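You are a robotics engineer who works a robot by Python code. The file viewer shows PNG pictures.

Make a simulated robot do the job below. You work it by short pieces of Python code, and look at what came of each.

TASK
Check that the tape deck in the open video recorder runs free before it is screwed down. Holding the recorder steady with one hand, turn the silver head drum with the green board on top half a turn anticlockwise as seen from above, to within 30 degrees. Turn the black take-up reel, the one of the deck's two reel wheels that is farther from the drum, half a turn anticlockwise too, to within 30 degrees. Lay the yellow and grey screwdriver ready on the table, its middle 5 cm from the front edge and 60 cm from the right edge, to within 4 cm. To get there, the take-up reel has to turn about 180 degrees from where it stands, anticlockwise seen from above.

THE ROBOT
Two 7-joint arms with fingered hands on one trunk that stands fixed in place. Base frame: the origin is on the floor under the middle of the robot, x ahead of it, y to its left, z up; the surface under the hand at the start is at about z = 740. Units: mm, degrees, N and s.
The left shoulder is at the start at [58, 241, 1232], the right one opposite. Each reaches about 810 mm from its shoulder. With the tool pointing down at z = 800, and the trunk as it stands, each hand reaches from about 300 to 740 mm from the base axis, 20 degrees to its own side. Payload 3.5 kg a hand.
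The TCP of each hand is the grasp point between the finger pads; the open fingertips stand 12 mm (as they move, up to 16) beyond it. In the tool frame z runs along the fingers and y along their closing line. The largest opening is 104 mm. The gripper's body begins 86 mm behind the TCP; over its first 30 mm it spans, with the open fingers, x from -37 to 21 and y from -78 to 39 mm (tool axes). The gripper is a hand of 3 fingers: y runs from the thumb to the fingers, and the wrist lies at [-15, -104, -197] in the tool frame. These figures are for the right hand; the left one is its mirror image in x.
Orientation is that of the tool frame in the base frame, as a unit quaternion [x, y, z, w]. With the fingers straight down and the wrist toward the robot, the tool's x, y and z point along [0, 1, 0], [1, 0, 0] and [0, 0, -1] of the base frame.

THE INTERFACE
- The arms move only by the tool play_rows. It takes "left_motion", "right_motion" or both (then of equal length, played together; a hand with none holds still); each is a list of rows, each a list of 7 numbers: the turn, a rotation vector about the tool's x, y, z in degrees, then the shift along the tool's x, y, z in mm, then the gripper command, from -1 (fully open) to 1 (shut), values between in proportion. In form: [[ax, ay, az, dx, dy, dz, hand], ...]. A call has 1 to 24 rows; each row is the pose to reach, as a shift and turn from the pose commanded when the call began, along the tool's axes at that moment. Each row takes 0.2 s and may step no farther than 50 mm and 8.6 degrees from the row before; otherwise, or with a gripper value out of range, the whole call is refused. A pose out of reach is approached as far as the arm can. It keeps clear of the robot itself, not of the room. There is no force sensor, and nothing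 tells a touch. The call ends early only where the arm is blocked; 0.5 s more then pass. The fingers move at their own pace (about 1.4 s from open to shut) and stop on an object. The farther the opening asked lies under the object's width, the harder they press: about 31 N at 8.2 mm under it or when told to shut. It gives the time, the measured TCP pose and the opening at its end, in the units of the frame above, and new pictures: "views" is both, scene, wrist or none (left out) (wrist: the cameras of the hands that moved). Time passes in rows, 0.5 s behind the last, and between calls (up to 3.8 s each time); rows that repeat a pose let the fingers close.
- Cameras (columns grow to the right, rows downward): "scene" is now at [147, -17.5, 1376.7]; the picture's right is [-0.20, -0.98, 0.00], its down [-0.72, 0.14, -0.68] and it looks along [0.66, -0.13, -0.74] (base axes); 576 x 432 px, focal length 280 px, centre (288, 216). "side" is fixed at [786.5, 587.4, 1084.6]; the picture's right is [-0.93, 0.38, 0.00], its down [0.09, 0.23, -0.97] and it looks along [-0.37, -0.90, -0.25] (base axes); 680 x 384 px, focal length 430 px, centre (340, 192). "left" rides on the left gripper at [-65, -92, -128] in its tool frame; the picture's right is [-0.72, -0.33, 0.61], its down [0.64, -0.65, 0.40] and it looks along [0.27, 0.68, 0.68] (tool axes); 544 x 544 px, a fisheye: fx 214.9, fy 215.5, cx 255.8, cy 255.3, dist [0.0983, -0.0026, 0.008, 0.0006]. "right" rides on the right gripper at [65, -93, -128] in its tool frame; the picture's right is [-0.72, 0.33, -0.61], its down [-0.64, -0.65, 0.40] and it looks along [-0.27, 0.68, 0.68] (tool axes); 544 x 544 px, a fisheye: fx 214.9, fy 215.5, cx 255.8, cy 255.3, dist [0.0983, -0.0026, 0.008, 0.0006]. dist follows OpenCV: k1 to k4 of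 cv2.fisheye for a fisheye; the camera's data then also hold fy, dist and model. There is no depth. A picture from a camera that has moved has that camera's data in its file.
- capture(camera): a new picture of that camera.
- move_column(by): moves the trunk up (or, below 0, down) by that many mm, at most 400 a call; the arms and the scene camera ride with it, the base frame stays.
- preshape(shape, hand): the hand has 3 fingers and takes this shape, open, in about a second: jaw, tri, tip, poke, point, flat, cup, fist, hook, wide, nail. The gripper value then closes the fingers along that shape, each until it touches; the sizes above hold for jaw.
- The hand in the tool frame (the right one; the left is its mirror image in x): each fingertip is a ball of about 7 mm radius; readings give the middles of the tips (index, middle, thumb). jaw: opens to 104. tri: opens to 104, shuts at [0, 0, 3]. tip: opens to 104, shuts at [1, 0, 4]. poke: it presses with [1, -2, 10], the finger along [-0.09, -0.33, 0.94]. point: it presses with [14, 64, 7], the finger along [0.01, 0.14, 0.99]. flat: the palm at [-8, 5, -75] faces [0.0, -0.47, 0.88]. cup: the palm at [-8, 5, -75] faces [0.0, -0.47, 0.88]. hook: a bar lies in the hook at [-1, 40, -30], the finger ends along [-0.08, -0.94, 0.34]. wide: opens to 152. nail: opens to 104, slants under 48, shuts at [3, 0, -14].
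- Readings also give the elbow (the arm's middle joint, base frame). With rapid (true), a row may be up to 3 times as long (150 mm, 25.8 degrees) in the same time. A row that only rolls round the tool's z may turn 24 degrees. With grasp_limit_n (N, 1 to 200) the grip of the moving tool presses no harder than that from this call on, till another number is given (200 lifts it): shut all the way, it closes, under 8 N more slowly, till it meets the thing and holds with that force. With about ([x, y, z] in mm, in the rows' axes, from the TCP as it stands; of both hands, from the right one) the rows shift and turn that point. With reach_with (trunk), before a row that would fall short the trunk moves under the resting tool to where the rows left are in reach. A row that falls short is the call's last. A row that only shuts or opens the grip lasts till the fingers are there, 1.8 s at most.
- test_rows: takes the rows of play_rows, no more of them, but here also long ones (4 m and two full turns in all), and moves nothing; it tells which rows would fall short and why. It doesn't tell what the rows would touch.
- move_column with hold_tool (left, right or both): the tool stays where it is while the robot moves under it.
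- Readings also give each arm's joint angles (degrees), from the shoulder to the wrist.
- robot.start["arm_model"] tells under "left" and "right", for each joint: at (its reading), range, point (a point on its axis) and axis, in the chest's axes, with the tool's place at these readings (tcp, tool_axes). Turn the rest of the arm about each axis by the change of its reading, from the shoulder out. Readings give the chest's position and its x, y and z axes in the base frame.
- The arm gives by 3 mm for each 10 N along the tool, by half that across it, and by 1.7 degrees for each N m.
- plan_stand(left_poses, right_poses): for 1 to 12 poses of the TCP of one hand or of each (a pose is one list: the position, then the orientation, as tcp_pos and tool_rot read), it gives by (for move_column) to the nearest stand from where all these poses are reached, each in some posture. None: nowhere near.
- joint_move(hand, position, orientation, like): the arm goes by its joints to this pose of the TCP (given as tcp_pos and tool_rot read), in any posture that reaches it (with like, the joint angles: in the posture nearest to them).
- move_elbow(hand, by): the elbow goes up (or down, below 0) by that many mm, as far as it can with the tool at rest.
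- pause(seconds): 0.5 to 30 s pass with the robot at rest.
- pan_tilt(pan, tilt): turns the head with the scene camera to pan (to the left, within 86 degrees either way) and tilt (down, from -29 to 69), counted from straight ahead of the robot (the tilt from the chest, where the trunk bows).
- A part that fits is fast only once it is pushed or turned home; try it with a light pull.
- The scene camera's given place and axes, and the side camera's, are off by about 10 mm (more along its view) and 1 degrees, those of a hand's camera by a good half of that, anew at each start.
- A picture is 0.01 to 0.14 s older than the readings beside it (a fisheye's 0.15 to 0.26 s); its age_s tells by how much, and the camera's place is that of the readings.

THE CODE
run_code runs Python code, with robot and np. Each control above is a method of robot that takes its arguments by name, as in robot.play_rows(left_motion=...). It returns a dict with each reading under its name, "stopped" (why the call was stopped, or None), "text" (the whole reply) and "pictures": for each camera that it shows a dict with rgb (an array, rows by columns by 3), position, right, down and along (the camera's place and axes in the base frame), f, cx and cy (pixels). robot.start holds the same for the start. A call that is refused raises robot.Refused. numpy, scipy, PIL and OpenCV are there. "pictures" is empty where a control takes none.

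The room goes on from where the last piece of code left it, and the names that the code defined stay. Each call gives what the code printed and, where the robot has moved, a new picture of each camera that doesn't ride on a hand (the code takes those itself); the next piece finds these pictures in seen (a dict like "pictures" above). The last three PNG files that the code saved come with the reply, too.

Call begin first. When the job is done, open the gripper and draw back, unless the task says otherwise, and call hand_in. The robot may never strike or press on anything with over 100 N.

Request:
begin()

```text
The code runs in /workdir/runs/start0.
t: 0.0
left_tcp_pos: [542.0, 47.4, 1081.0]
left_tool_rot: [0.707, 0.708, 0.0, 0.0]
left_opening: 103.7
left_shape: jaw
left_fingertips: [[-6.7, 58.0, 2.9], [10.6, 59.0, 4.1], [0.3, -58.4, 1.4]]
left_joint angles: [58.2, -6.0, -28.8, 98.5, 2.4, -114.6, 30.3]
left_elbow: [310.0, 196.7, 1068.9]
right_tcp_pos: [365.5, -367.2, 1110.0]
right_tool_rot: [0.706, 0.708, 0.0, 0.0]
right_opening: 104.0
right_shape: jaw
right_fingertips: [[6.5, 58.2, 3.2], [-10.5, 58.8, 3.5], [-0.1, -59.0, 2.6]]
right_joint angles: [-4.7, 75.8, 37.9, 139.0, 75.8, -90.1, 39.2]
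right_elbow: [68.4, -536.4, 1172.1]
trunk travel left (down, up): [-328.0, 426.0]
chest position: [37.5, -0.1, 1233.5]
chest axes: [[0.9944, 0.0, -0.106], [0.0, 1.0, 0.0], [0.106, 0.0, 0.9944]]
head pan, tilt: [-11.2, 47.5]
at 0 s; pictures: scene, side
```

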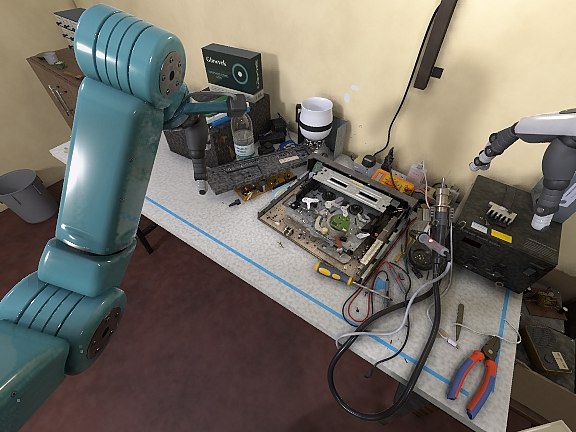

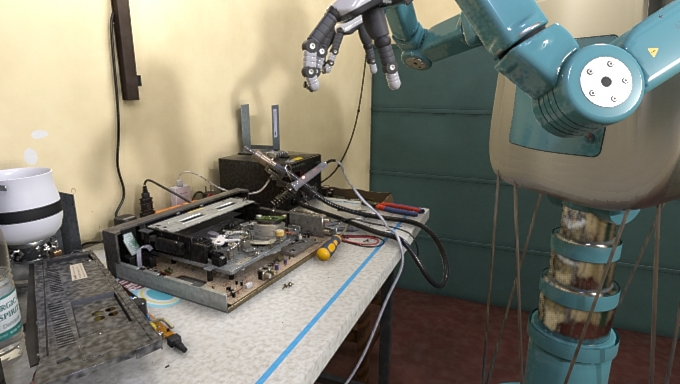

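```python
import numpy as np, cv2
from PIL import Image
print(robot.start.keys())
for k,v in robot.start.items():
    if k not in('pictures','text'): print(k,v)
for k,p in robot.start['pictures'].items():
    print(k,{a:b for a,b in p.items() if a!='rgb'})
L=robot.capture(camera='left');R=robot.capture(camera='right')
print(L['text'])
for n,r in(('left',L),('right',R)):
    p=r['pictures'][n]
    print({a:b for a,b in p.items() if a!='rgb'})
    Image.fromarray(p['rgb']).resize((1088,1088),Image.LANCZOS).save(n+'.png')
p=robot.start['pictures']['scene']
Image.fromarray(p['rgb'][130:330,230:470]).resize((1200,1000),Image.LANCZOS).save('s.png')
```

```text
dict_keys(['stopped', 'text', 't', 'left_tcp_pos', 'left_tool_rot', 'left_opening', 'left_shape', 'left_fingertips', 'left_joint angles', 'left_elbow', 'right_tcp_pos', 'right_tool_rot', 'right_opening', 'right_shape', 'right_fingertips', 'right_joint angles', 'right_elbow', 'trunk travel left (down, up)', 'chest position', 'chest axes', 'head pan, tilt', 'pictures', 'arm_model'])
stopped None
t 0.0
left_tcp_pos [542.0, 47.4, 1081.0]
left_tool_rot [0.707, 0.708, 0.0, 0.0]
left_opening 103.7
left_shape jaw
left_fingertips [[-6.7, 58.0, 2.9], [10.6, 59.0, 4.1], [0.3, -58.4, 1.4]]
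left_joint angles [58.2, -6.0, -28.8, 98.5, 2.4, -114.6, 30.3]
left_elbow [310.0, 196.7, 1068.9]
right_tcp_pos [365.5, -367.2, 1110.0]
right_tool_rot [0.706, 0.708, 0.0, 0.0]
right_opening 104.0
right_shape jaw
right_fingertips [[6.5, 58.2, 3.2], [-10.5, 58.8, 3.5], [-0.1, -59.0, 2.6]]
right_joint angles [-4.7, 75.8, 37.9, 139.0, 75.8, -90.1, 39.2]
right_elbow [68.4, -536.4, 1172.1]
trunk travel left (down, up) [-328.0, 426.0]
chest position [37.5, -0.1, 1233.5]
chest axes [[0.9944, 0.0, -0.106], [0.0, 1.0, 0.0], [0.106, 0.0, 0.9944]]
head pan, tilt [-11.2, 47.5]
arm_model {'left': {'at': [58.16, -5.97, -28.84, 98.52, 2.35, -114.59, 30.31], 'range': [[-66.0, 170.0], [-23.0, 147.0], [-147.0, 147.0], [2.0, 144.0], [-164.0, 164.0], [-115.0, 115.0], [-172.0, 172.0]], 'point': [[20.0, 173.5, 0.0], [20.0, 240.5, 0.0], [96.4, 231.1, -47.5], [286.9, 195.4, -136.1], [338.5, 149.5, -72.9], [393.3, 62.6, 86.1], [430.9, 62.6, 45.9]], 'axis': [[0.0, -1.0, 0.0], [0.5276, 0.0, 0.8495], [-0.8449, 0.1039, 0.5248], [-0.3318, -0.8712, -0.3617], [-0.2898, 0.459, -0.8399], [-0.3684, -0.8634, -0.3447], [-0.6826, -0.0005, 0.7307]], 'slides': [False, False, False, False, False, False, False], 'tcp': [518.0, 47.6, -99.1], 'tool_axes': [[-0.0005, 1.0, 0.0002], [0.9944, 0.0005, 0.1054], [0.1054, 0.0003, -0.9944]]}, 'right': {'at': [-4.7, 75.85, 37.89, 138.99, 75.75, -90.15, 39.21], 'range': [[-66.0, 170.0], [-23.0, 147.0], [-147.0, 147.0], [2.0, 144.0], [-164.0, 164.0], [-115.0, 115.0], [-172.0, 172.0]], 'point': [[20.0, -173.5, 0.0], [20.0, -240.5, 0.0], [18.2, -328.3, -22.1], [38.0, -537.3, -58.3], [105.9, -502.4, -4.1], [212.5, -382.6, 96.4], [250.1, -382.5, 56.2]], 'axis': [[0.0, -1.0, 0.0], [-0.9966, 0.0, 0.0819], [-0.02, -0.9696, -0.2437], [-0.5494, -0.193, 0.8129], [0.5633, 0.6331, 0.531],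 [0.4629, -0.7741, 0.4319], [0.683, 0.0009, -0.7304]], 'slides': [False, False, False, False, False, False, False], 'tcp': [337.2, -367.3, -88.7], 'tool_axes': [[-0.0015, 1.0, -0.0001], [0.9944, 0.0015, 0.1059], [0.1059, 0.0, -0.9944]]}}
scene {'position': array([ 147. ,  -17.5, 1376.7]), 'right': array([-0.195 , -0.9808,  0.    ]), 'down': array([-0.7232,  0.1437, -0.6755]), 'along': array([ 0.6625, -0.1317, -0.7374]), 'f': 280.1, 'cx': 288.0, 'cy': 216.0, 'age_s': 0.037}
right {'position': array([ 271.3, -302.5, 1235.5]), 'right': array([ 0.3275, -0.7183,  0.6139]), 'down': array([-0.6515, -0.6422, -0.4038]), 'along': array([ 0.6843, -0.2677, -0.6783]), 'f': 214.9, 'cx': 255.8, 'cy': 255.3, 'fy': 215.5, 'dist': array([ 0.0983, -0.0026,  0.008 ,  0.0006]), 'model': 'fisheye', 'age_s': 0.22}
left {'position': array([ 449.5,  -17. , 1209.9]), 'right': array([-0.3254, -0.7189, -0.6142]), 'down': array([-0.654 ,  0.6404, -0.403 ]), 'along': array([ 0.683 ,  0.2705, -0.6785]), 'f': 214.9, 'cx': 255.8, 'cy': 255.3, 'fy': 215.5, 'dist': array([ 0.0983, -0.0026,  0.008 ,  0.0006]), 'model': 'fisheye', 'age_s': 0.169}
side {'position': array([ 786.5,  587.4, 1084.6]), 'right': array([-0.9261,  0.3772,  0.    ]), 'down': array([ 0.0926,  0.2273, -0.9694]), 'along': array([-0.3657, -0.8978, -0.2454]), 'f': 430.5, 'cx': 340.0, 'cy': 192.0, 'age_s': 0.095}
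taken
{'position': array([ 449.5,  -17. , 1209.9]), 'right': array([-0.3254, -0.7189, -0.6142]), 'down': array([-0.654 ,  0.6404, -0.403 ]), 'along': array([ 0.683 ,  0.2705, -0.6785]), 'f': 214.9, 'cx': 255.8, 'cy': 255.3, 'fy': 215.5, 'dist': array([ 0.0983, -0.0026,  0.008 ,  0.0006]), 'model': 'fisheye', 'age_s': 0.169}
{'position': array([ 271.3, -302.5, 1235.5]), 'right': array([ 0.3275, -0.7183,  0.6139]), 'down': array([-0.6515, -0.6422, -0.4038]), 'along': array([ 0.6843, -0.2677, -0.6783]), 'f': 214.9, 'cx': 255.8, 'cy': 255.3, 'fy': 215.5, 'dist': array([ 0.0983, -0.0026,  0.008 ,  0.0006]), 'model': 'fisheye', 'age_s': 0.22}
at 0 s; pictures: left.png, right.png, s.png
```

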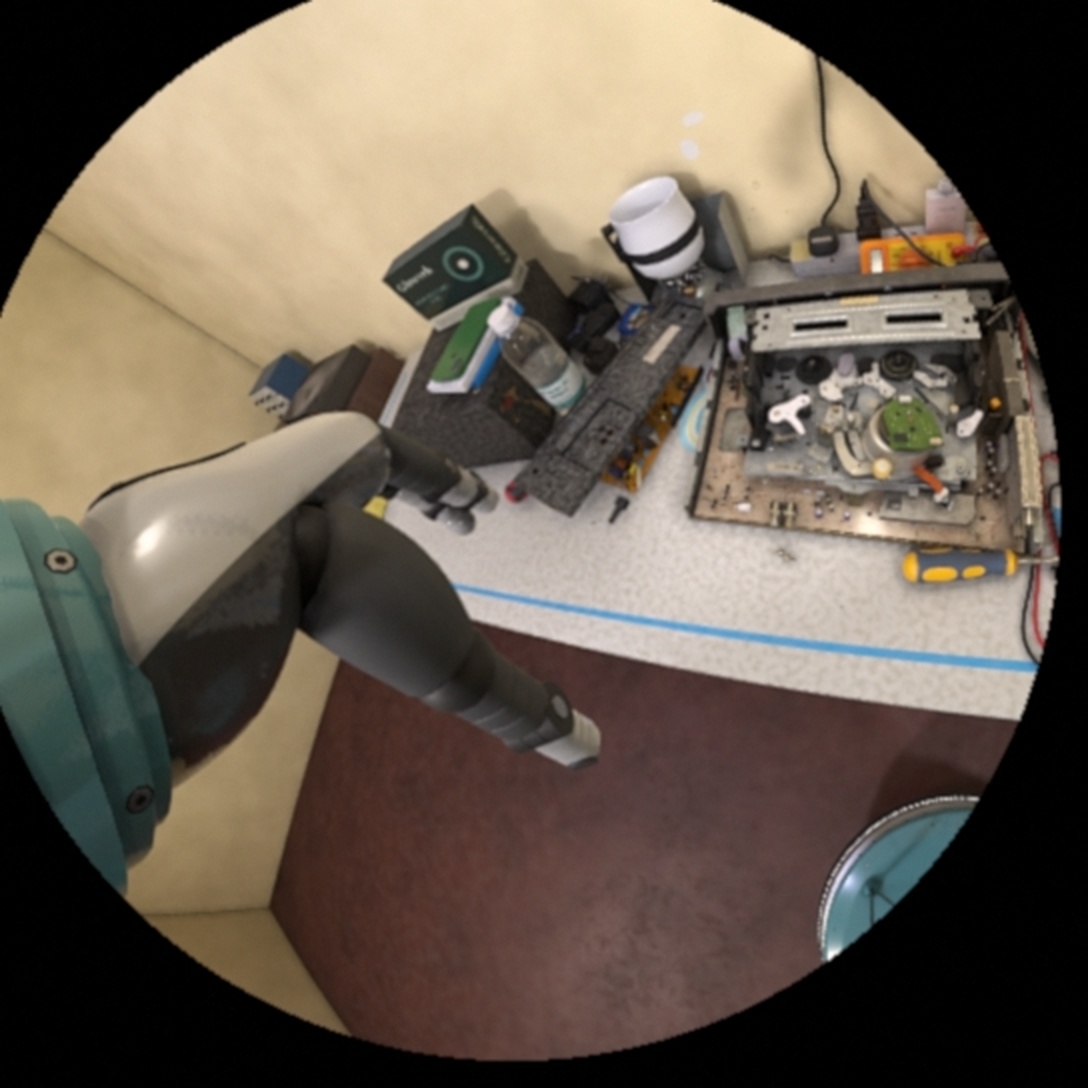

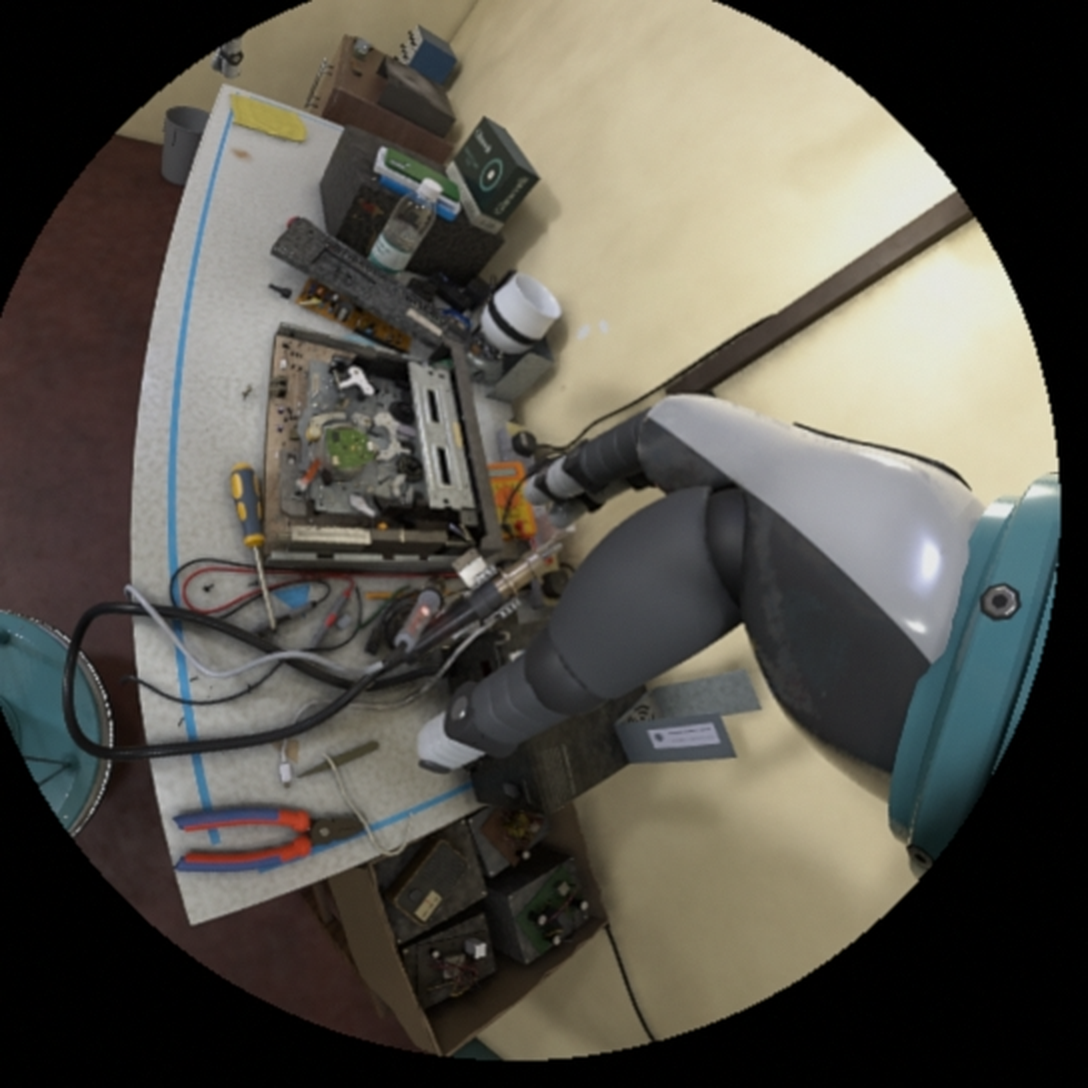

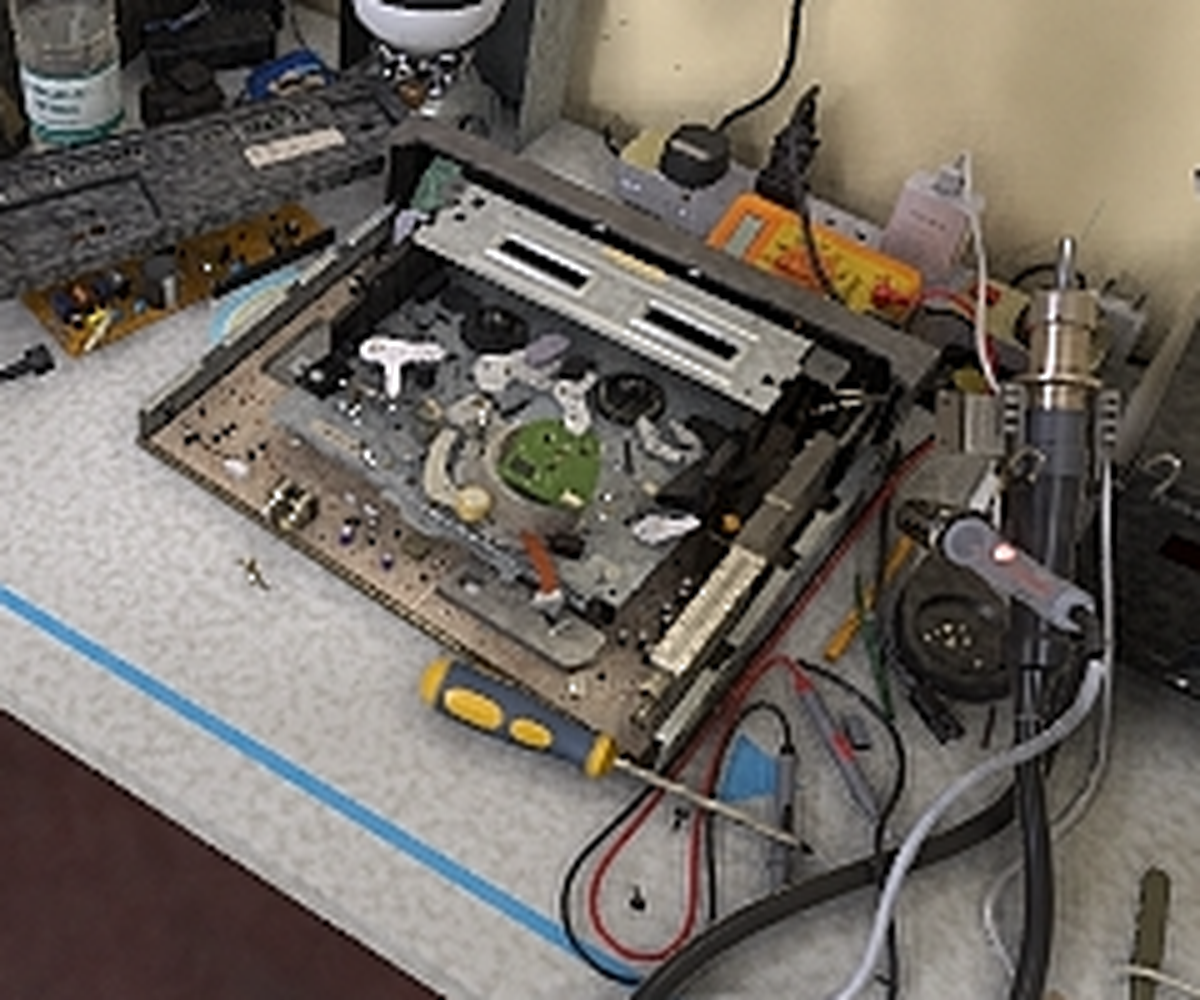

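```python
from scipy.spatial.transform import Rotation as Rot
np.set_printoptions(precision=1,suppress=True,linewidth=150)
def basis(p): 
    M=np.array([p['right'],p['down'],p['along']],float)
    return M
def proj(p,P):
    P=np.asarray(P,float); c=(P-np.asarray(p['position']))@basis(p).T
    if p.get('model')=='fisheye':
        r=np.hypot(c[...,0],c[...,1]); th=np.arctan2(r,c[...,2]); k=p['dist']
        td=th*(1+k[0]*th**2+k[1]*th**4+k[2]*th**6+k[3]*th**8); s=td/np.maximum(r,1e-9)
        return np.stack([p['cx']+p['f']*c[...,0]*s,p['cy']+p['fy']*c[...,1]*s],-1)
    z=np.where(c[...,2]>1,c[...,2],1e-3)
    return np.stack([p['cx']+p['f']*c[...,0]/z,p['cy']+p['f']*c[...,1]/z],-1)
def ray(p,u,v):
    if p.get('model')=='fisheye':
        x=(u-p['cx'])/p['f'];y=(v-p['cy'])/p['fy'];td=np.hypot(x,y);k=p['dist'];th=td
        for i in range(30):
            f=th*(1+k[0]*th**2+k[1]*th**4+k[2]*th**6+k[3]*th**8)-td
            th-=f/(1+3*k[0]*th**2+5*k[1]*th**4+7*k[2]*th**6+9*k[3]*th**8)
        c=np.array([x/td*np.sin(th),y/td*np.sin(th),np.cos(th)])
    else: c=np.array([(u-p['cx'])/p['f'],(v-p['cy'])/p['f'],1])
    d=c@basis(p); return d/np.linalg.norm(d)
def onz(p,u,v,z):
    d=ray(p,u,v);o=np.asarray(p['position']);return o+d*(z-o[2])/d[2]
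def tri(obs):
    A=np.zeros((3,3));b=np.zeros(3)
    for p,u,v in obs:
        d=ray(p,u,v);M=np.eye(3)-np.outer(d,d);A+=M;b+=M@np.asarray(p['position'])
    X=np.linalg.solve(A,b)
    return X,[round(float(np.linalg.norm(np.cross(X-p['position'],ray(p,u,v)))),1) for p,u,v in obs]
def ortho(p,z,x0,x1,y0,y1,s=1.0,grid=50):
    # picture: up=+x, left=+y
    xs=x1-np.arange(int((x1-x0)*s))/s; ys=y1-np.arange(int((y1-y0)*s))/s
    X,Y=np.meshgrid(xs,ys,indexing='ij')
    uv=proj(p,np.stack([X,Y,np.full_like(X,z)],-1)).astype(np.float32)
    im=cv2.remap(p['rgb'],uv[...,0],uv[...,1],cv2.INTER_CUBIC)
    if grid:
        ov=im.copy()
        for x in np.arange(np.ceil(x0/grid)*grid,x1,grid):
            r=int((x1-x)*s);cv2.line(ov,(0,r),(im.shape[1],r),(0,255,255),1);cv2.putText(im,str(int(x)),(2,r-2),0,0.4,(255,0,0),1)
        for y in np.arange(np.ceil(y0/grid)*grid,y1,grid):
            c=int((y1-y)*s);cv2.line(ov,(c,0),(c,im.shape[0]),(0,255,255),1);cv2.putText(im,str(int(y)),(c+2,12),0,0.4,(255,0,0),1)
        im=cv2.addWeighted(im,0.75,ov,0.25,0)
    return im
def save(n,im): Image.fromarray(im).save(n+'.png')
S0=robot.start['pictures']['scene'];D0=robot.start['pictures']['side'];L0=L['pictures']['left'];R0=R['pictures']['right']
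save('a',ortho(S0,740,100,1100,-700,500,1))
save('b',ortho(R0,740,100,1100,-700,500,1))
save('c',ortho(L0,740,100,1100,-700,500,1))
```

```text
at 0 s; pictures: a.png, b.png, c.png
```

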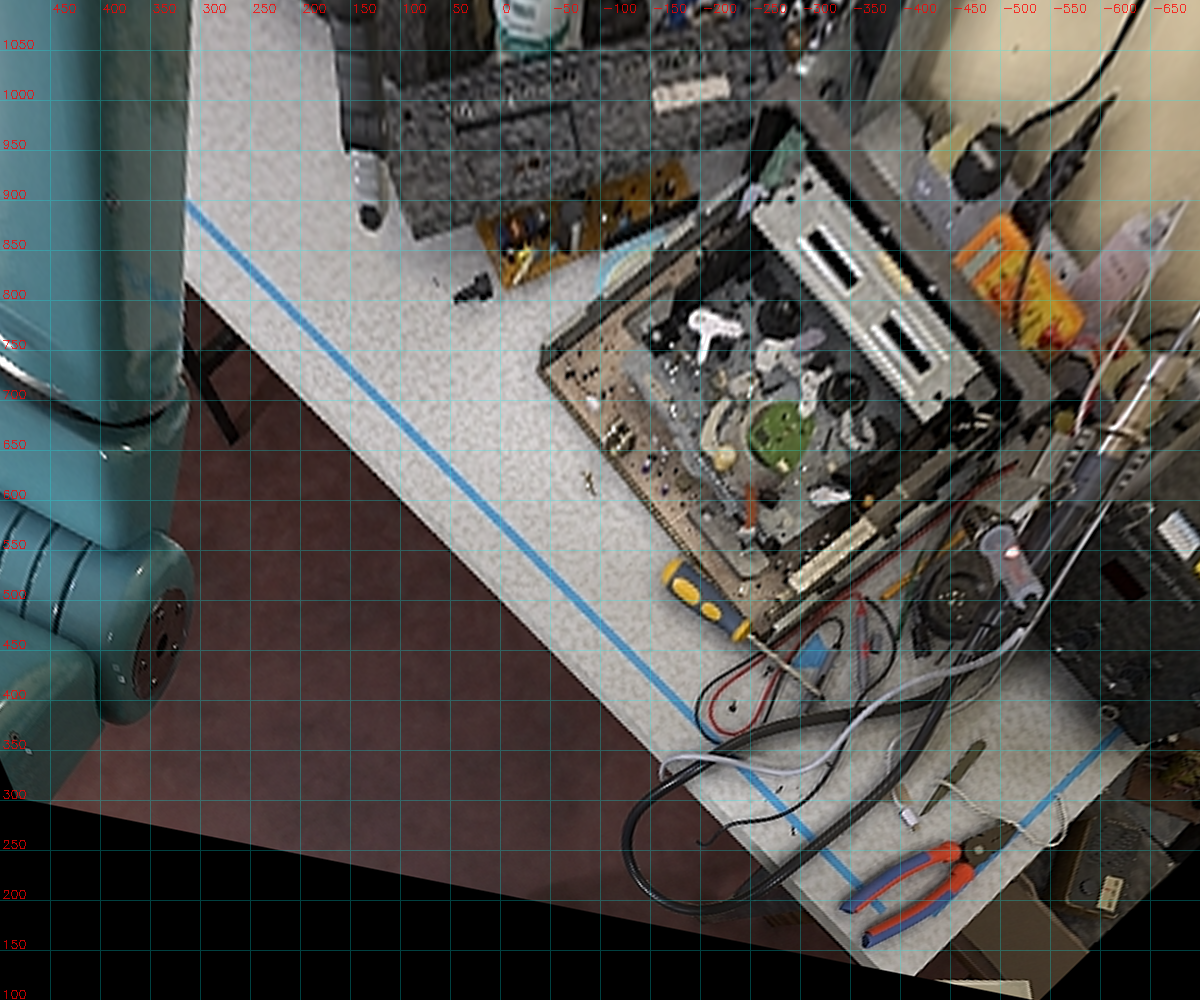

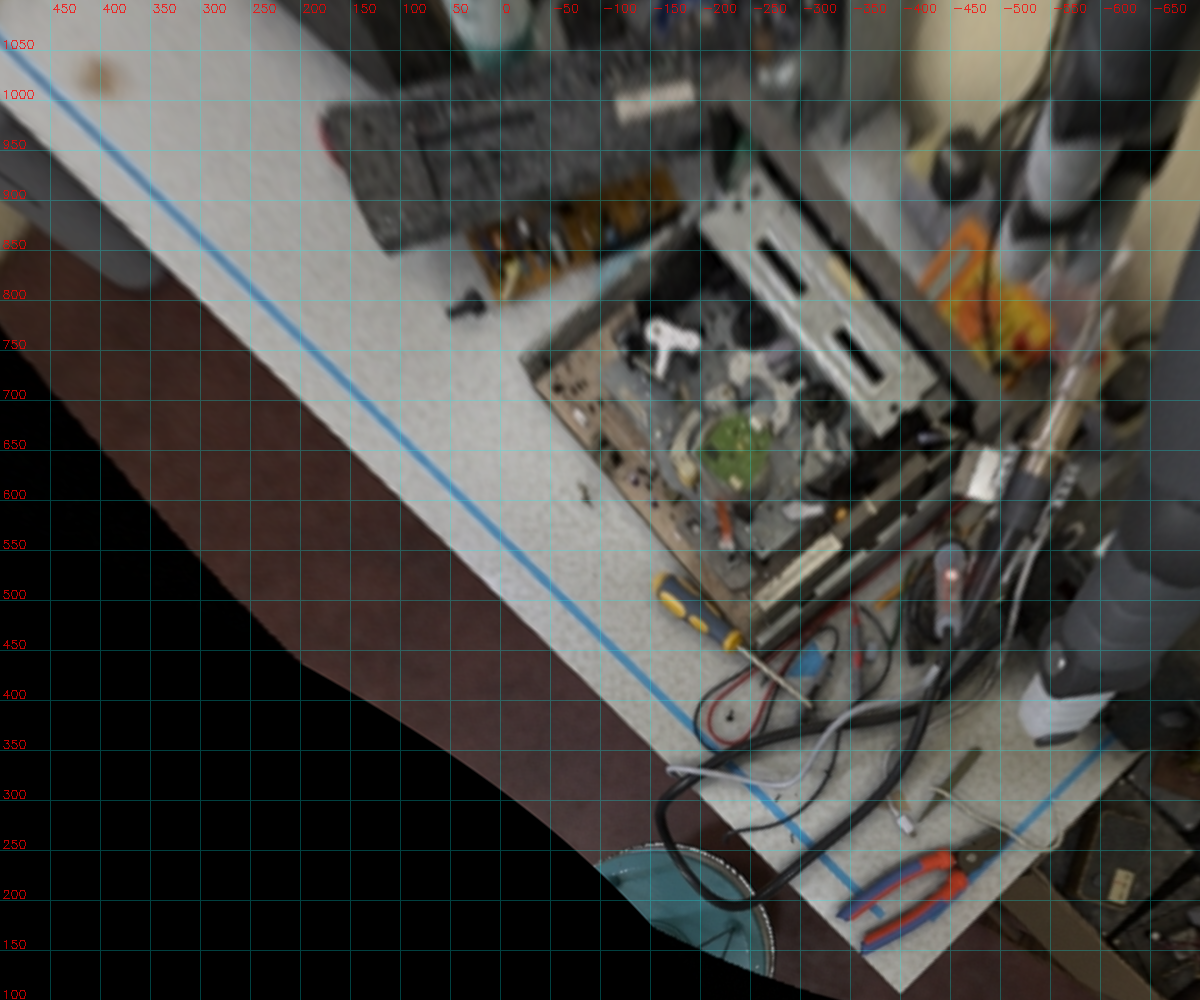

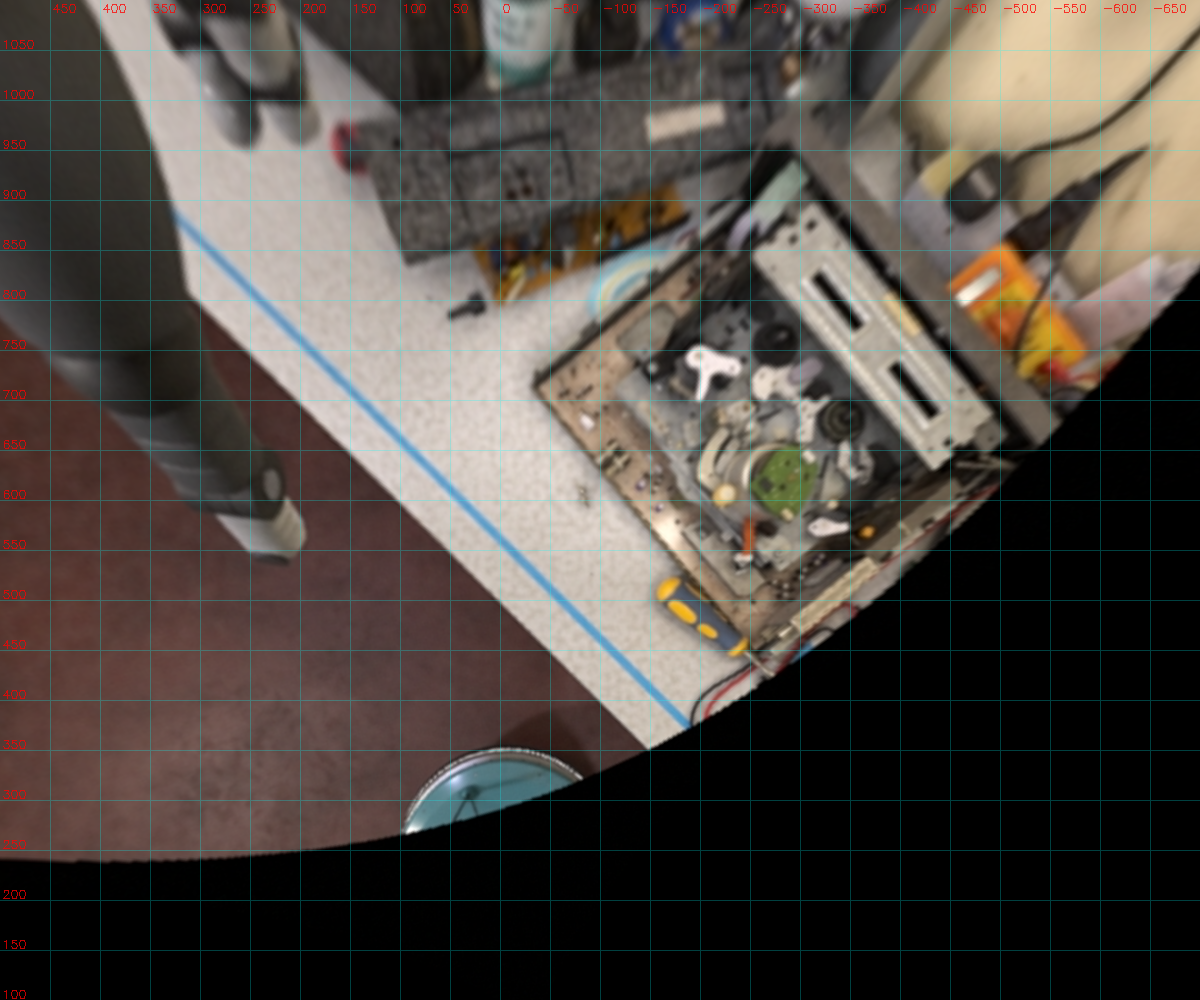

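```python
def via(p,x,y,z=740):
    u,v=proj(p,[x,y,z]);return (p,u,v)
def px(c,r): return (1100-r,500-c)
def T3(a,b,c): return tri([via(S0,*px(*a)),via(R0,*px(*b)),via(L0,*px(*c))])
print('drum',T3((781,435),(738,450),(783,480)))
print('reelL',T3((780,318),(755,326),(773,343)))
print('reelR',T3((843,392),(823,400),(840,420)))
print('bar slot',T3((828,260),(781,266),(838,300)))
print('white lever',T3((700,320),(657,332),(700,357)))
print('screw',T3((589,482),(585,494),(582,494)))
print('sd',T3((685,590),(672,603),(684,611)))
print('corner',T3((542,350),(522,357),(536,377)))
print('iron led',tri([via(S0,*px(1012,551)),via(R0,*px(951,574))]))
print('hot air tip',tri([via(S0,*px(1195,320)),via(R0,*px(1125,250))]))
print('bottle cap',tri([(L0,508/2,312/2),(R0,431/2,188/2)]))
print('jug',tri([(L0,645/2,200/2),(R0,535/2,297/2),(S0,317,104)]))
st={'r':robot.start}
def meas(h,r=None):
    r=r or st['r'];return np.array(r[h+'_tcp_pos'],float),Rot.from_quat(r[h+'_tool_rot'])
cmd={h:list(meas(h))+[-1.0] for h in('left','right')}
RD=Rot.from_matrix(np.array([[0,1,0],[1,0,0],[0,0,-1]]).T)
def down(yaw=0,pitch=0,roll=0):
    # yaw about base z; pitch about tool x; roll about tool y
    return Rot.from_euler('z',yaw,degrees=True)*RD*Rot.from_euler('x',pitch,degrees=True)*Rot.from_euler('y',roll,degrees=True)
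def pose(p,R): return list(map(float,p))+list(map(float,R.as_quat()))
for yaw in(-135,-90,-45,0,45,90):
    print(yaw,robot.plan_stand(right_poses=[pose([610,-235,790],down(yaw)),pose([715,-245,780],down(yaw))])['text'])
```

```text
drum (array([ 596.6, -246.2,  814. ]), [6.7, 2.8, 5.1])
reelL (array([ 736.4, -258.3,  778.5]), [6.5, 1.0, 6.0])
reelR (array([ 666.7, -319.6,  778.5]), [5.7, 1.8, 6.3])
bar slot (array([ 741.2, -284. ,  824. ]), [5.0, 1.8, 3.6])
white lever (array([ 702.3, -176.4,  810. ]), [6.2, 3.2, 3.8])
screw (array([606. , -85.3, 746.4]), [6.3, 3.9, 4.5])
sd (array([ 488.5, -176.8,  767. ]), [5.3, 3.9, 2.8])
corner (array([708.6, -39. , 775.9]), [5.5, 3.1, 7.1])
iron led (array([ 464.1, -412.3,  867.9]), [3.5, 3.5])
hot air tip (array([ 577. , -473.7,  959.4]), [11.3, 11.3])
bottle cap (array([973.7, -34.8, 961.1]), [0.7, 0.7])
jug (array([1007.4, -283.7,  935.8]), [5.9, 3.1, 9.0])
-135 by: None
-90 by: -300.0
-45 by: -300.0
0 by: -300.0
45 by: -300.0
90 by: None
at 0 s; pictures: scene, side
```

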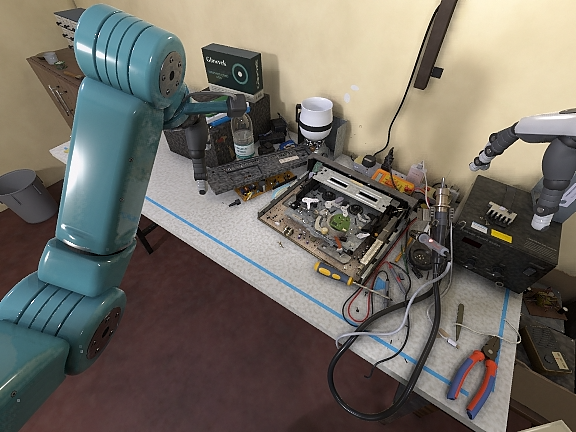

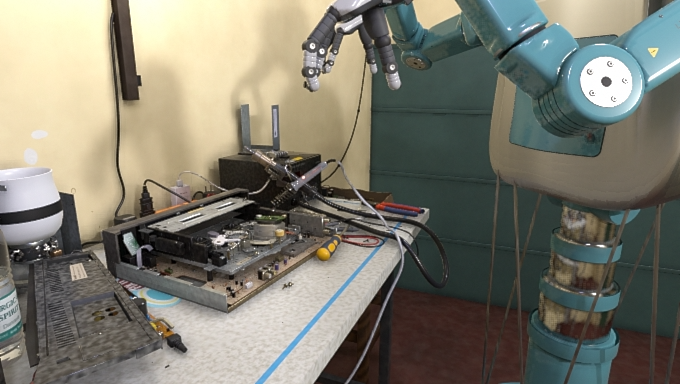

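```python
def upd(r):
    if 'left_tcp_pos' in r: st['r']=r
    return r
def sync(h):
    p,R=meas(h);cmd[h][0]=p;cmd[h][1]=R
def mkrows(h,wps,step=30,ang=6,n=None):
    # wps: list of (pos,Rot,grip)
    p0,R0_,g0=cmd[h];out=[]
    for (p,R,g) in wps:
        p=p0 if p is None else np.array(p,float);R=R0_ if R is None else R;g=g0 if g is None else g
        rv=(R0_.inv()*R).as_rotvec()
        k=n or max(1,int(np.ceil(max(np.linalg.norm(p-p0)/step,np.degrees(np.linalg.norm(rv))/ang))))
        for i in range(1,k+1):
            t=i/k;out.append((p0+(p-p0)*t,R0_*Rot.from_rotvec(rv*t),g0+(g-g0)*t))
        p0,R0_,g0=p,R,g
    return out
def rel(h,poses):
    p0,R0_,_=cmd[h]
    return [list(map(float,np.r_[np.degrees((R0_.inv()*R).as_rotvec()),R0_.inv().apply(p-p0),np.clip(g,-1,1)])) for p,R,g in poses]
def play(h,poses,**kw):
    r=None
    for i in range(0,len(poses),24):
        ch=poses[i:i+24]
        r=upd(robot.play_rows(**{h+'_motion':rel(h,ch)},**kw))
        if r['stopped']:
            print('STOPPED',r['stopped']);print(r['text']);sync(h);cmd[h][2]=ch[-1][2];return r
        cmd[h]=list(ch[-1])
    return r
def rep(h):
    p,R=meas(h);r=st['r']
    print(h,'t',r['t'],'pos',p,'err',p-cmd[h][0],'rot err',np.degrees((R*cmd[h][1].inv()).as_rotvec()),'open',r[h+'_opening'],'J',r[h+'_joint angles'],'elb',r[h+'_elbow'],'chest',r['chest position'])
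def go(h,p=None,R=None,g=None,step=30,ang=6,n=None,**kw):
    r=play(h,mkrows(h,[(p,R,g)],step,ang,n),**kw);rep(h);return r
def test(h,wps,**k):
    ps=mkrows(h,wps,**k)
    if len(ps)>24: ps=[ps[int(round(i))] for i in np.linspace(0,len(ps)-1,24)]
    r=robot.test_rows(**{h+'_motion':rel(h,ps)});print(r['text']);return r
def cap(c): return robot.capture(camera=c)['pictures'][c]
test('right',[([560,-260,1080],down(0),None),([580,-260,930],down(0),None)])
test('right',[([560,-260,1080],down(-45),None),([600,-260,930],down(-45),None)])
test('left',[([560,50,1000],down(-20),None),([650,-80,930],down(-45),None)])
for yaw in(-90,-45,0,45):
    print(yaw,robot.plan_stand(right_poses=[pose([597,-246,800],down(yaw))])['text'])
    print(yaw,robot.plan_stand(right_poses=[pose([736,-258,780],down(yaw))])['text'])
    print(yaw,robot.plan_stand(left_poses=[pose([736,-258,780],down(yaw))])['text'])
    print(yaw,robot.plan_stand(left_poses=[pose([708,-50,780],down(yaw))])['text'])
```

```text
every row is in reach
right fingertips at the last pose, as now bent (base frame): [[637.0, -254.0, 927.0], [638.0, -271.0, 926.0], [520.0, -260.0, 928.0]]
every row is in reach
right fingertips at the last pose, as now bent (base frame): [[644.0, -297.0, 927.0], [633.0, -310.0, 926.0], [557.0, -219.0, 928.0]]
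left hand would fall short: row 10 (row 10: the arm is stretched; short by 6.0 mm and 1.0 degrees; the last pose is in reach with the trunk moved by -150.0 mm; with reach_with the robot looks for a place from which the rows are in reach)
left fingertips at the last pose, as now bent (base frame): [[687.0, -125.0, 926.0], [700.0, -114.0, 925.0], [609.0, -38.0, 927.0]]
-90 by: -200.0
-90 by: None
-90 by: None
-90 by: None
-45 by: -100.0
-45 by: -300.0
-45 by: None
-45 by: -300.0
0 by: -100.0
0 by: -300.0
0 by: None
0 by: -300.0
45 by: -200.0
45 by: -300.0
45 by: None
45 by: None
at 0 s; pictures: scene, side
```

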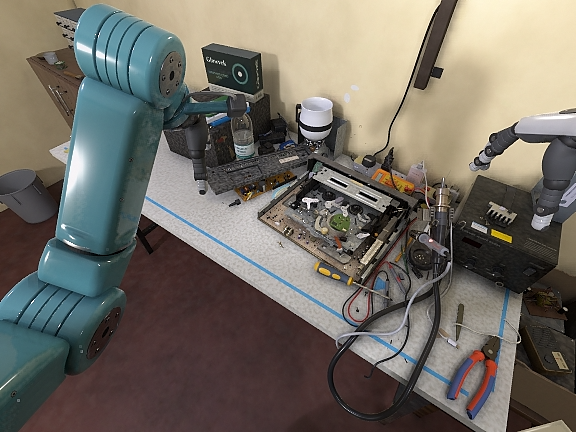

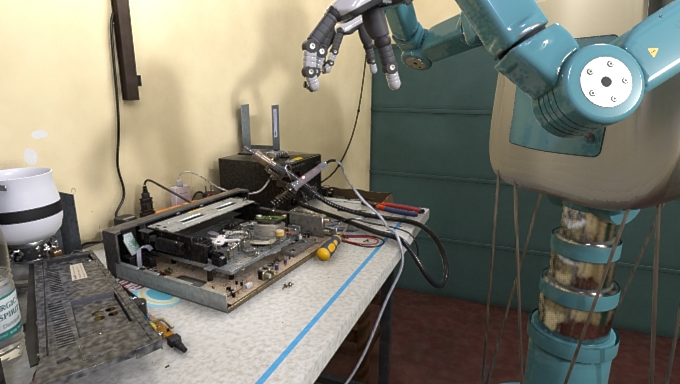

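```python
go('left',[520,200,1081],down(0))
go('right',[560,-260,1090],down(0))
go('right',[640,-270,960],down(0))
P1=cap('right')
save('a',cv2.resize(P1['rgb'],None,fx=2,fy=2,interpolation=cv2.INTER_CUBIC))
save('b',ortho(P1,790,450,900,-450,0,2.4))
```

```text
left t 1.7 pos [ 520.8  200.7 1081.7] err [0.8 0.7 0.7] rot err [-0.  -0.2  0.1] open 103.7 J [63.5, 35.1, -37.7, 114.5, 41.6, -105.6, 46.1] elb [286.7, 400.7, 1110.3] chest [37.4, -0.3, 1233.3]
right t 3.8 pos [ 557.3 -259.8 1089.9] err [-2.7  0.2 -0.1] rot err [-0.   0.2  0.2] open 103.7 J [-39.8, 137.4, 39.0, 104.3, 82.9, -44.1, 62.1] elb [240.0, -429.1, 1380.0] chest [36.6, -1.1, 1234.8]
right t 5.5 pos [ 640.2 -269.6  960.7] err [0.2 0.4 0.7] rot err [-0.  -0.2  0.1] open 103.7 J [-64.6, 146.7, 41.5, 79.1, 79.2, -30.9, 59.0] elb [312.1, -392.8, 1295.8] chest [39.5, 0.3, 1228.5]
at 6 s; pictures: scene, side, a.png, b.png
```

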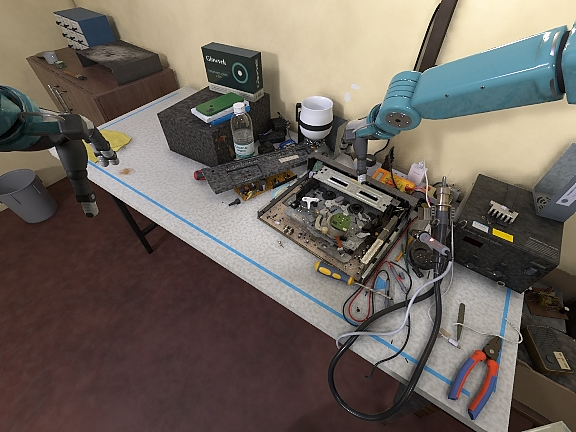

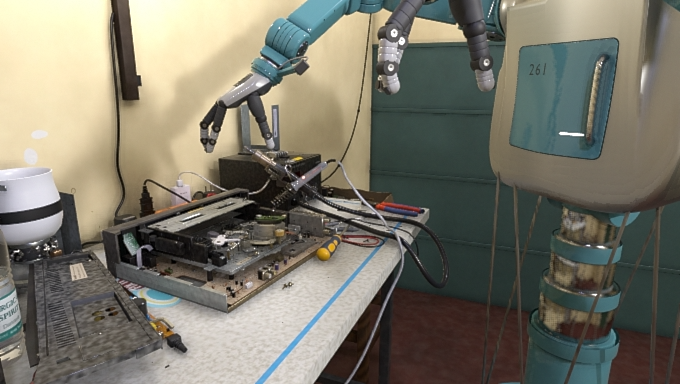

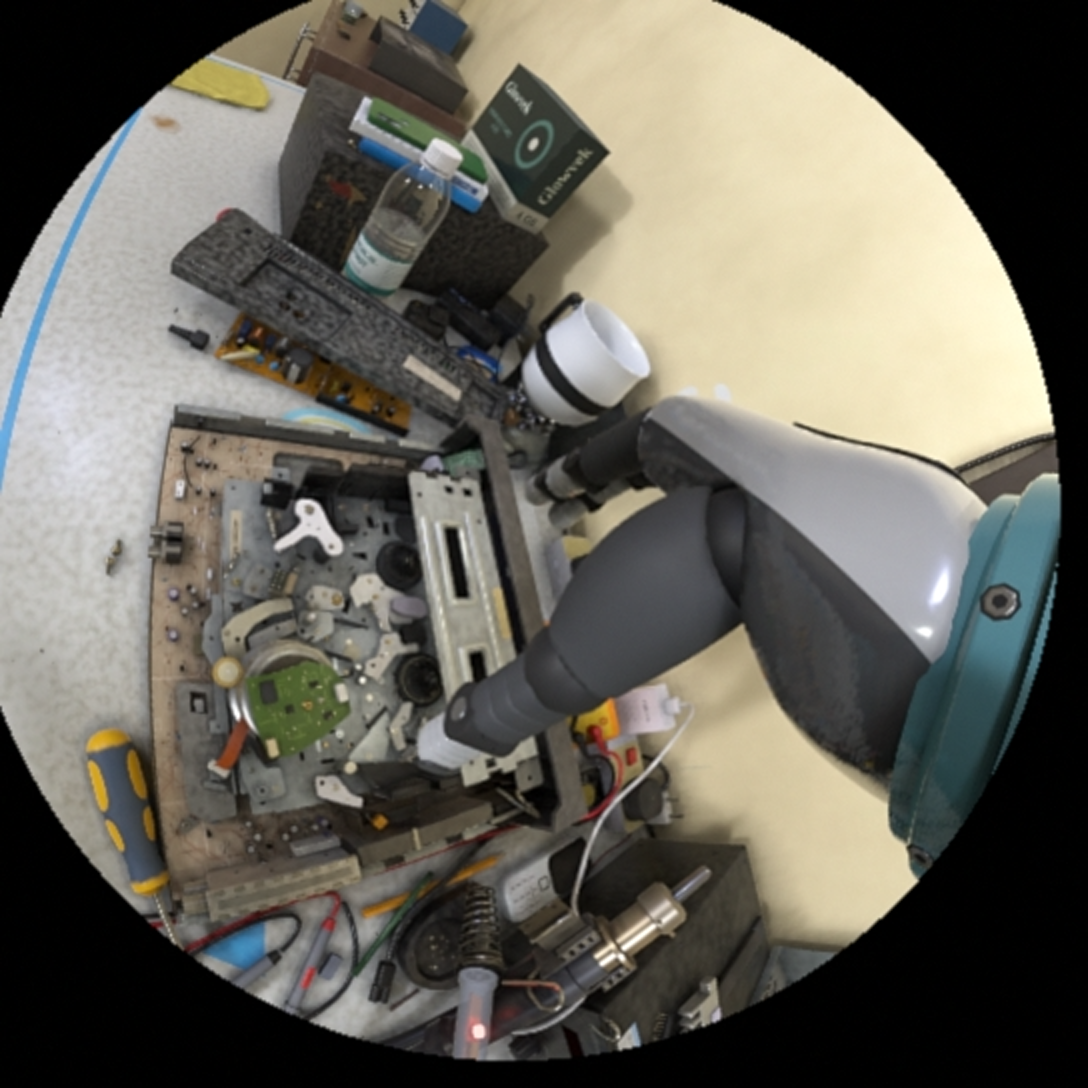

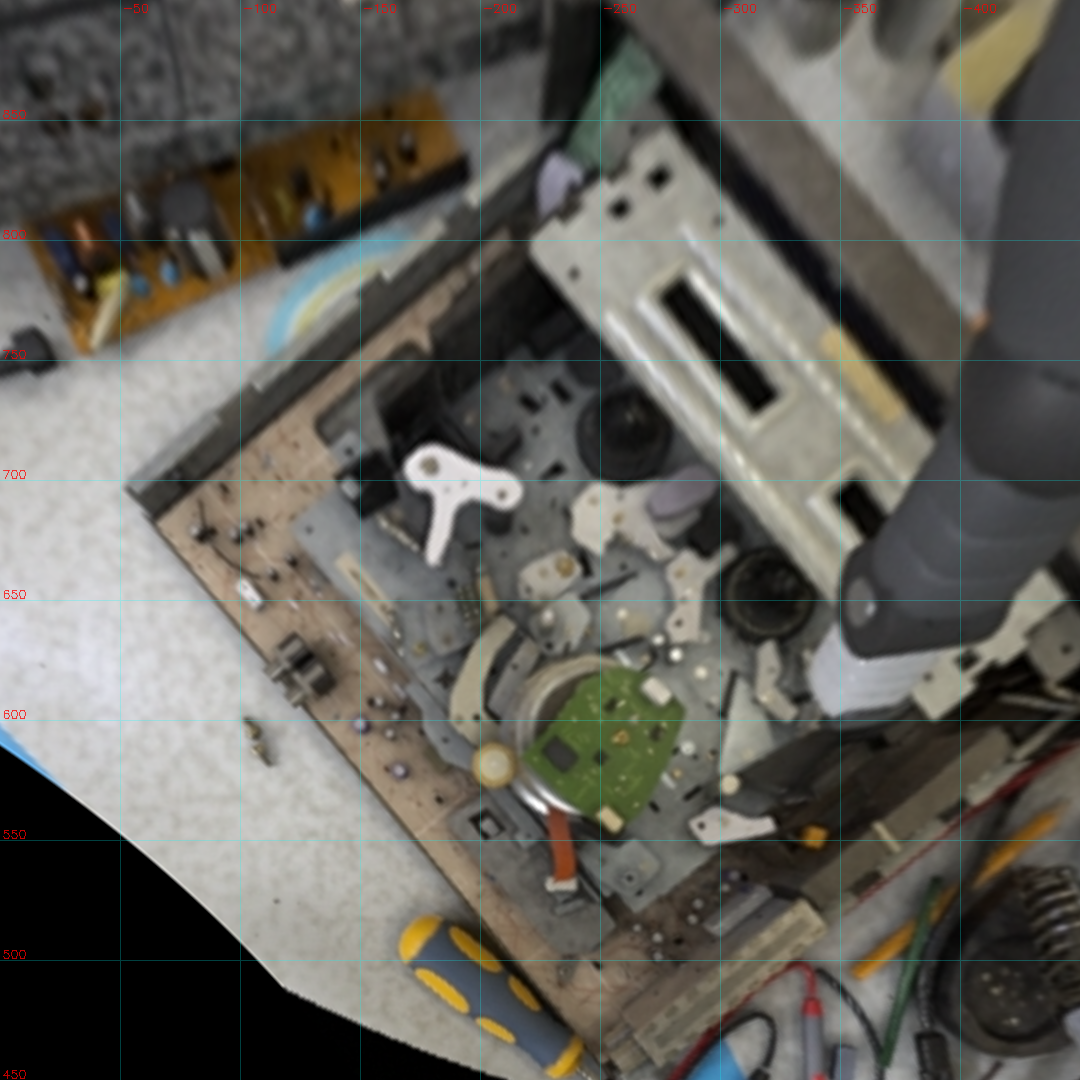

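```python
views=[]
def snap(h):
    p=cap(h);p=dict(p);p['tcp'],p['R']=meas(h);p['h']=h;views.append(p);return p
P1=snap('right')
r=upd(robot.move_column(by=-150,hold_tool='both'));print(r['text'])
```

```text
t: 8.4
left_tcp_pos: [520.4, 201.0, 1081.9]
left_tool_rot: [0.707, 0.708, 0.0, 0.0]
left_opening: 103.7
left_shape: jaw
left_fingertips: [[-6.7, 58.0, 2.9], [10.6, 59.0, 4.1], [0.3, -58.4, 1.4]]
left_joint angles: [104.1, 39.6, -46.6, 112.8, 68.8, -115.3, 57.6]
left_elbow: [353.4, 418.6, 1094.6]
right_tcp_pos: [639.2, -269.2, 960.9]
right_tool_rot: [0.707, 0.708, 0.001, 0.001]
right_opening: 103.7
right_shape: jaw
right_fingertips: [[6.5, 58.2, 3.2], [-10.5, 58.8, 3.5], [-0.1, -59.0, 2.6]]
right_joint angles: [-35.4, 137.4, 46.3, 94.3, 89.4, -48.4, 50.9]
right_elbow: [304.0, -427.3, 1213.6]
trunk travel left (down, up): [-174.0, 580.0]
chest position: [88.6, -1.2, 1080.4]
chest axes: [[0.9687, 0.0, -0.2482], [0.0, 1.0, 0.0], [0.2482, 0.0, 0.9687]]
head pan, tilt: [-11.2, 47.5]
at 8 s; pictures: scene, side
```

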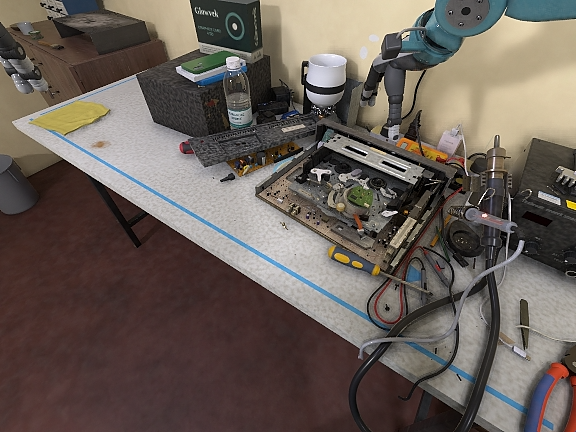

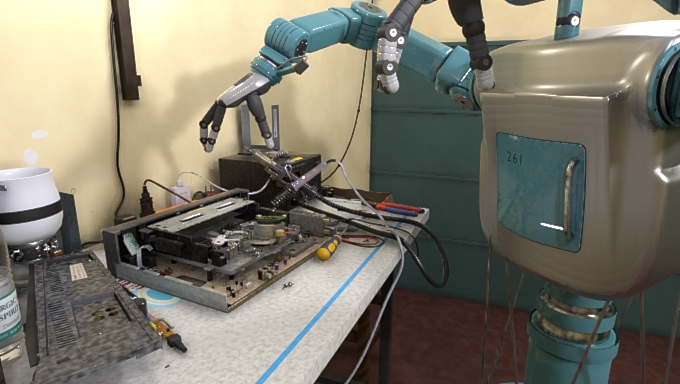

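```python
def crop(p,P,half=60,k=6):
    u,v=proj(p,P);u=int(round(u));v=int(round(v))
    im=cv2.copyMakeBorder(p['rgb'],half,half,half,half,cv2.BORDER_CONSTANT)[v:v+2*half,u:u+2*half]
    return cv2.resize(im,None,fx=k,fy=k,interpolation=cv2.INTER_CUBIC)
lst=[([660,-300,900],0),([740,-320,900],0),([720,-240,900],0),([630,-230,900],0),([560,-260,900],0),([600,-310,900],-45),([660,-340,900],-45),([720,-290,900],-45)]
for p,y in lst:
    test('right',[(p,down(y),None)])
```

```text
every row is in reach
right fingertips at the last pose, as now bent (base frame): [[718.0, -294.0, 897.0], [719.0, -311.0, 896.0], [601.0, -300.0, 898.0]]
every row is in reach
right fingertips at the last pose, as now bent (base frame): [[798.0, -314.0, 897.0], [799.0, -331.0, 896.0], [681.0, -320.0, 898.0]]
every row is in reach
right fingertips at the last pose, as now bent (base frame): [[778.0, -234.0, 897.0], [779.0, -251.0, 896.0], [661.0, -240.0, 898.0]]
every row is in reach
right fingertips at the last pose, as now bent (base frame): [[688.0, -224.0, 897.0], [689.0, -241.0, 896.0], [571.0, -230.0, 898.0]]
every row is in reach
right fingertips at the last pose, as now bent (base frame): [[618.0, -254.0, 897.0], [619.0, -271.0, 896.0], [501.0, -260.0, 898.0]]
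every row is in reach
right fingertips at the last pose, as now bent (base frame): [[645.0, -347.0, 897.0], [634.0, -359.0, 896.0], [558.0, -268.0, 898.0]]
every row is in reach
right fingertips at the last pose, as now bent (base frame): [[705.0, -377.0, 897.0], [694.0, -390.0, 896.0], [618.0, -298.0, 898.0]]
right hand would fall short: row 7, 8 (row 7: joint 1, 2 at its end (1 is at the shoulder); short by 6.0 mm and 3.0 degrees; another posture of the arm reaches the last pose; with reach_with the robot looks for a place from which the rows are in reach)
right fingertips at the last pose, as now bent (base frame): [[765.0, -327.0, 897.0], [754.0, -340.0, 896.0], [678.0, -248.0, 898.0]]
at 8 s; pictures: scene, side
```

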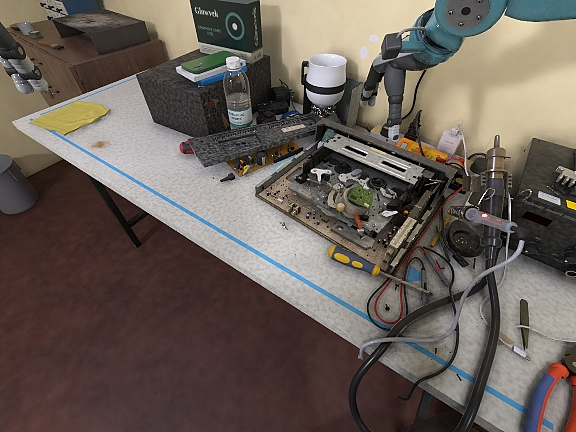

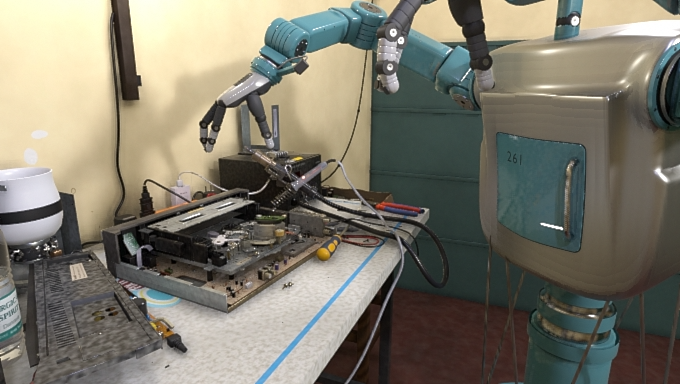

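```python
for p,y in [([660,-300,900],0),([740,-320,900],0),([720,-240,900],0),([630,-230,900],0),([560,-260,900],0),([590,-290,900],-45),([660,-320,900],-30)]:
    r=go('right',p,down(y))
    if r['stopped']:break
    upd(robot.pause(seconds=0.5))
    snap('right')
def mosaic(ims,nc):
    while len(ims)%nc: ims.append(np.zeros_like(ims[0]))
    return np.vstack([np.hstack(ims[i:i+nc]) for i in range(0,len(ims),nc)])
save('a',mosaic([ortho(v,800,520,780,-380,-120,2.2) for v in views[0:4]],2))
save('b',mosaic([ortho(v,800,520,780,-380,-120,2.2) for v in views[4:8]],2))
```

```text
right t 9.5 pos [ 659.9 -300.   901.4] err [-0.1  0.   1.4] rot err [ 0.  -0.2  0.1] open 103.7 J [-43.1, 136.6, 43.8, 89.2, 86.1, -40.7, 49.0] elb [314.7, -432.1, 1182.4] chest [88.9, -1.1, 1080.3]
right t 11.0 pos [ 739.1 -319.1  899.1] err [-0.9  0.9 -0.9] rot err [0.2 0.3 0.2] open 103.7 J [-56.6, 146.4, 52.8, 58.4, 103.6, -42.3, 23.9] elb [363.4, -389.5, 1143.4] chest [88.8, -1.3, 1080.3]
right t 12.5 pos [ 719.4 -239.9  899.9] err [-0.6  0.1 -0.1] rot err [-0.1 -0.1 -0. ] open 103.7 J [-60.3, 146.9, 66.3, 70.6, 82.0, -50.9, 44.2] elb [371.4, -383.0, 1133.8] chest [88.9, -0.4, 1080.6]
right t 14.3 pos [ 630.9 -230.3  896.7] err [ 0.9 -0.3 -3.3] rot err [0. 0. 0.] open 103.7 J [-52.8, 134.9, 63.1, 100.3, 70.3, -56.3, 63.7] elb [329.6, -434.4, 1152.1] chest [91.8, 0.2, 1076.7]
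right t 15.9 pos [ 560.2 -259.5  897.4] err [ 0.2  0.5 -2.6] rot err [ 0.  -0.2  0.2] open 103.7 J [-46.8, 121.8, 59.6, 118.3, 65.6, -59.9, 67.9] elb [276.1, -480.9, 1145.2] chest [91.7, 0.4, 1076.8]
right t 18.3 pos [ 589.3 -290.7  901.2] err [-0.7 -0.7  1.2] rot err [-0.2  0.2  0. ] open 103.7 J [-50.4, 135.6, 61.5, 105.6, 68.2, -84.6, 106.2] elb [326.6, -435.3, 1160.3] chest [89.9, 1.0, 1079.6]
right t 19.9 pos [ 660.5 -322.3  900.3] err [ 0.5 -2.3  0.3] rot err [0.1 0.3 0. ] open 103.7 J [-53.3, 136.0, 61.1, 88.4, 69.4, -67.6, 80.0] elb [333.7, -429.9, 1152.8] chest [89.9, 1.0, 1079.6]
at 20 s; pictures: scene, side, a.png, b.png
```

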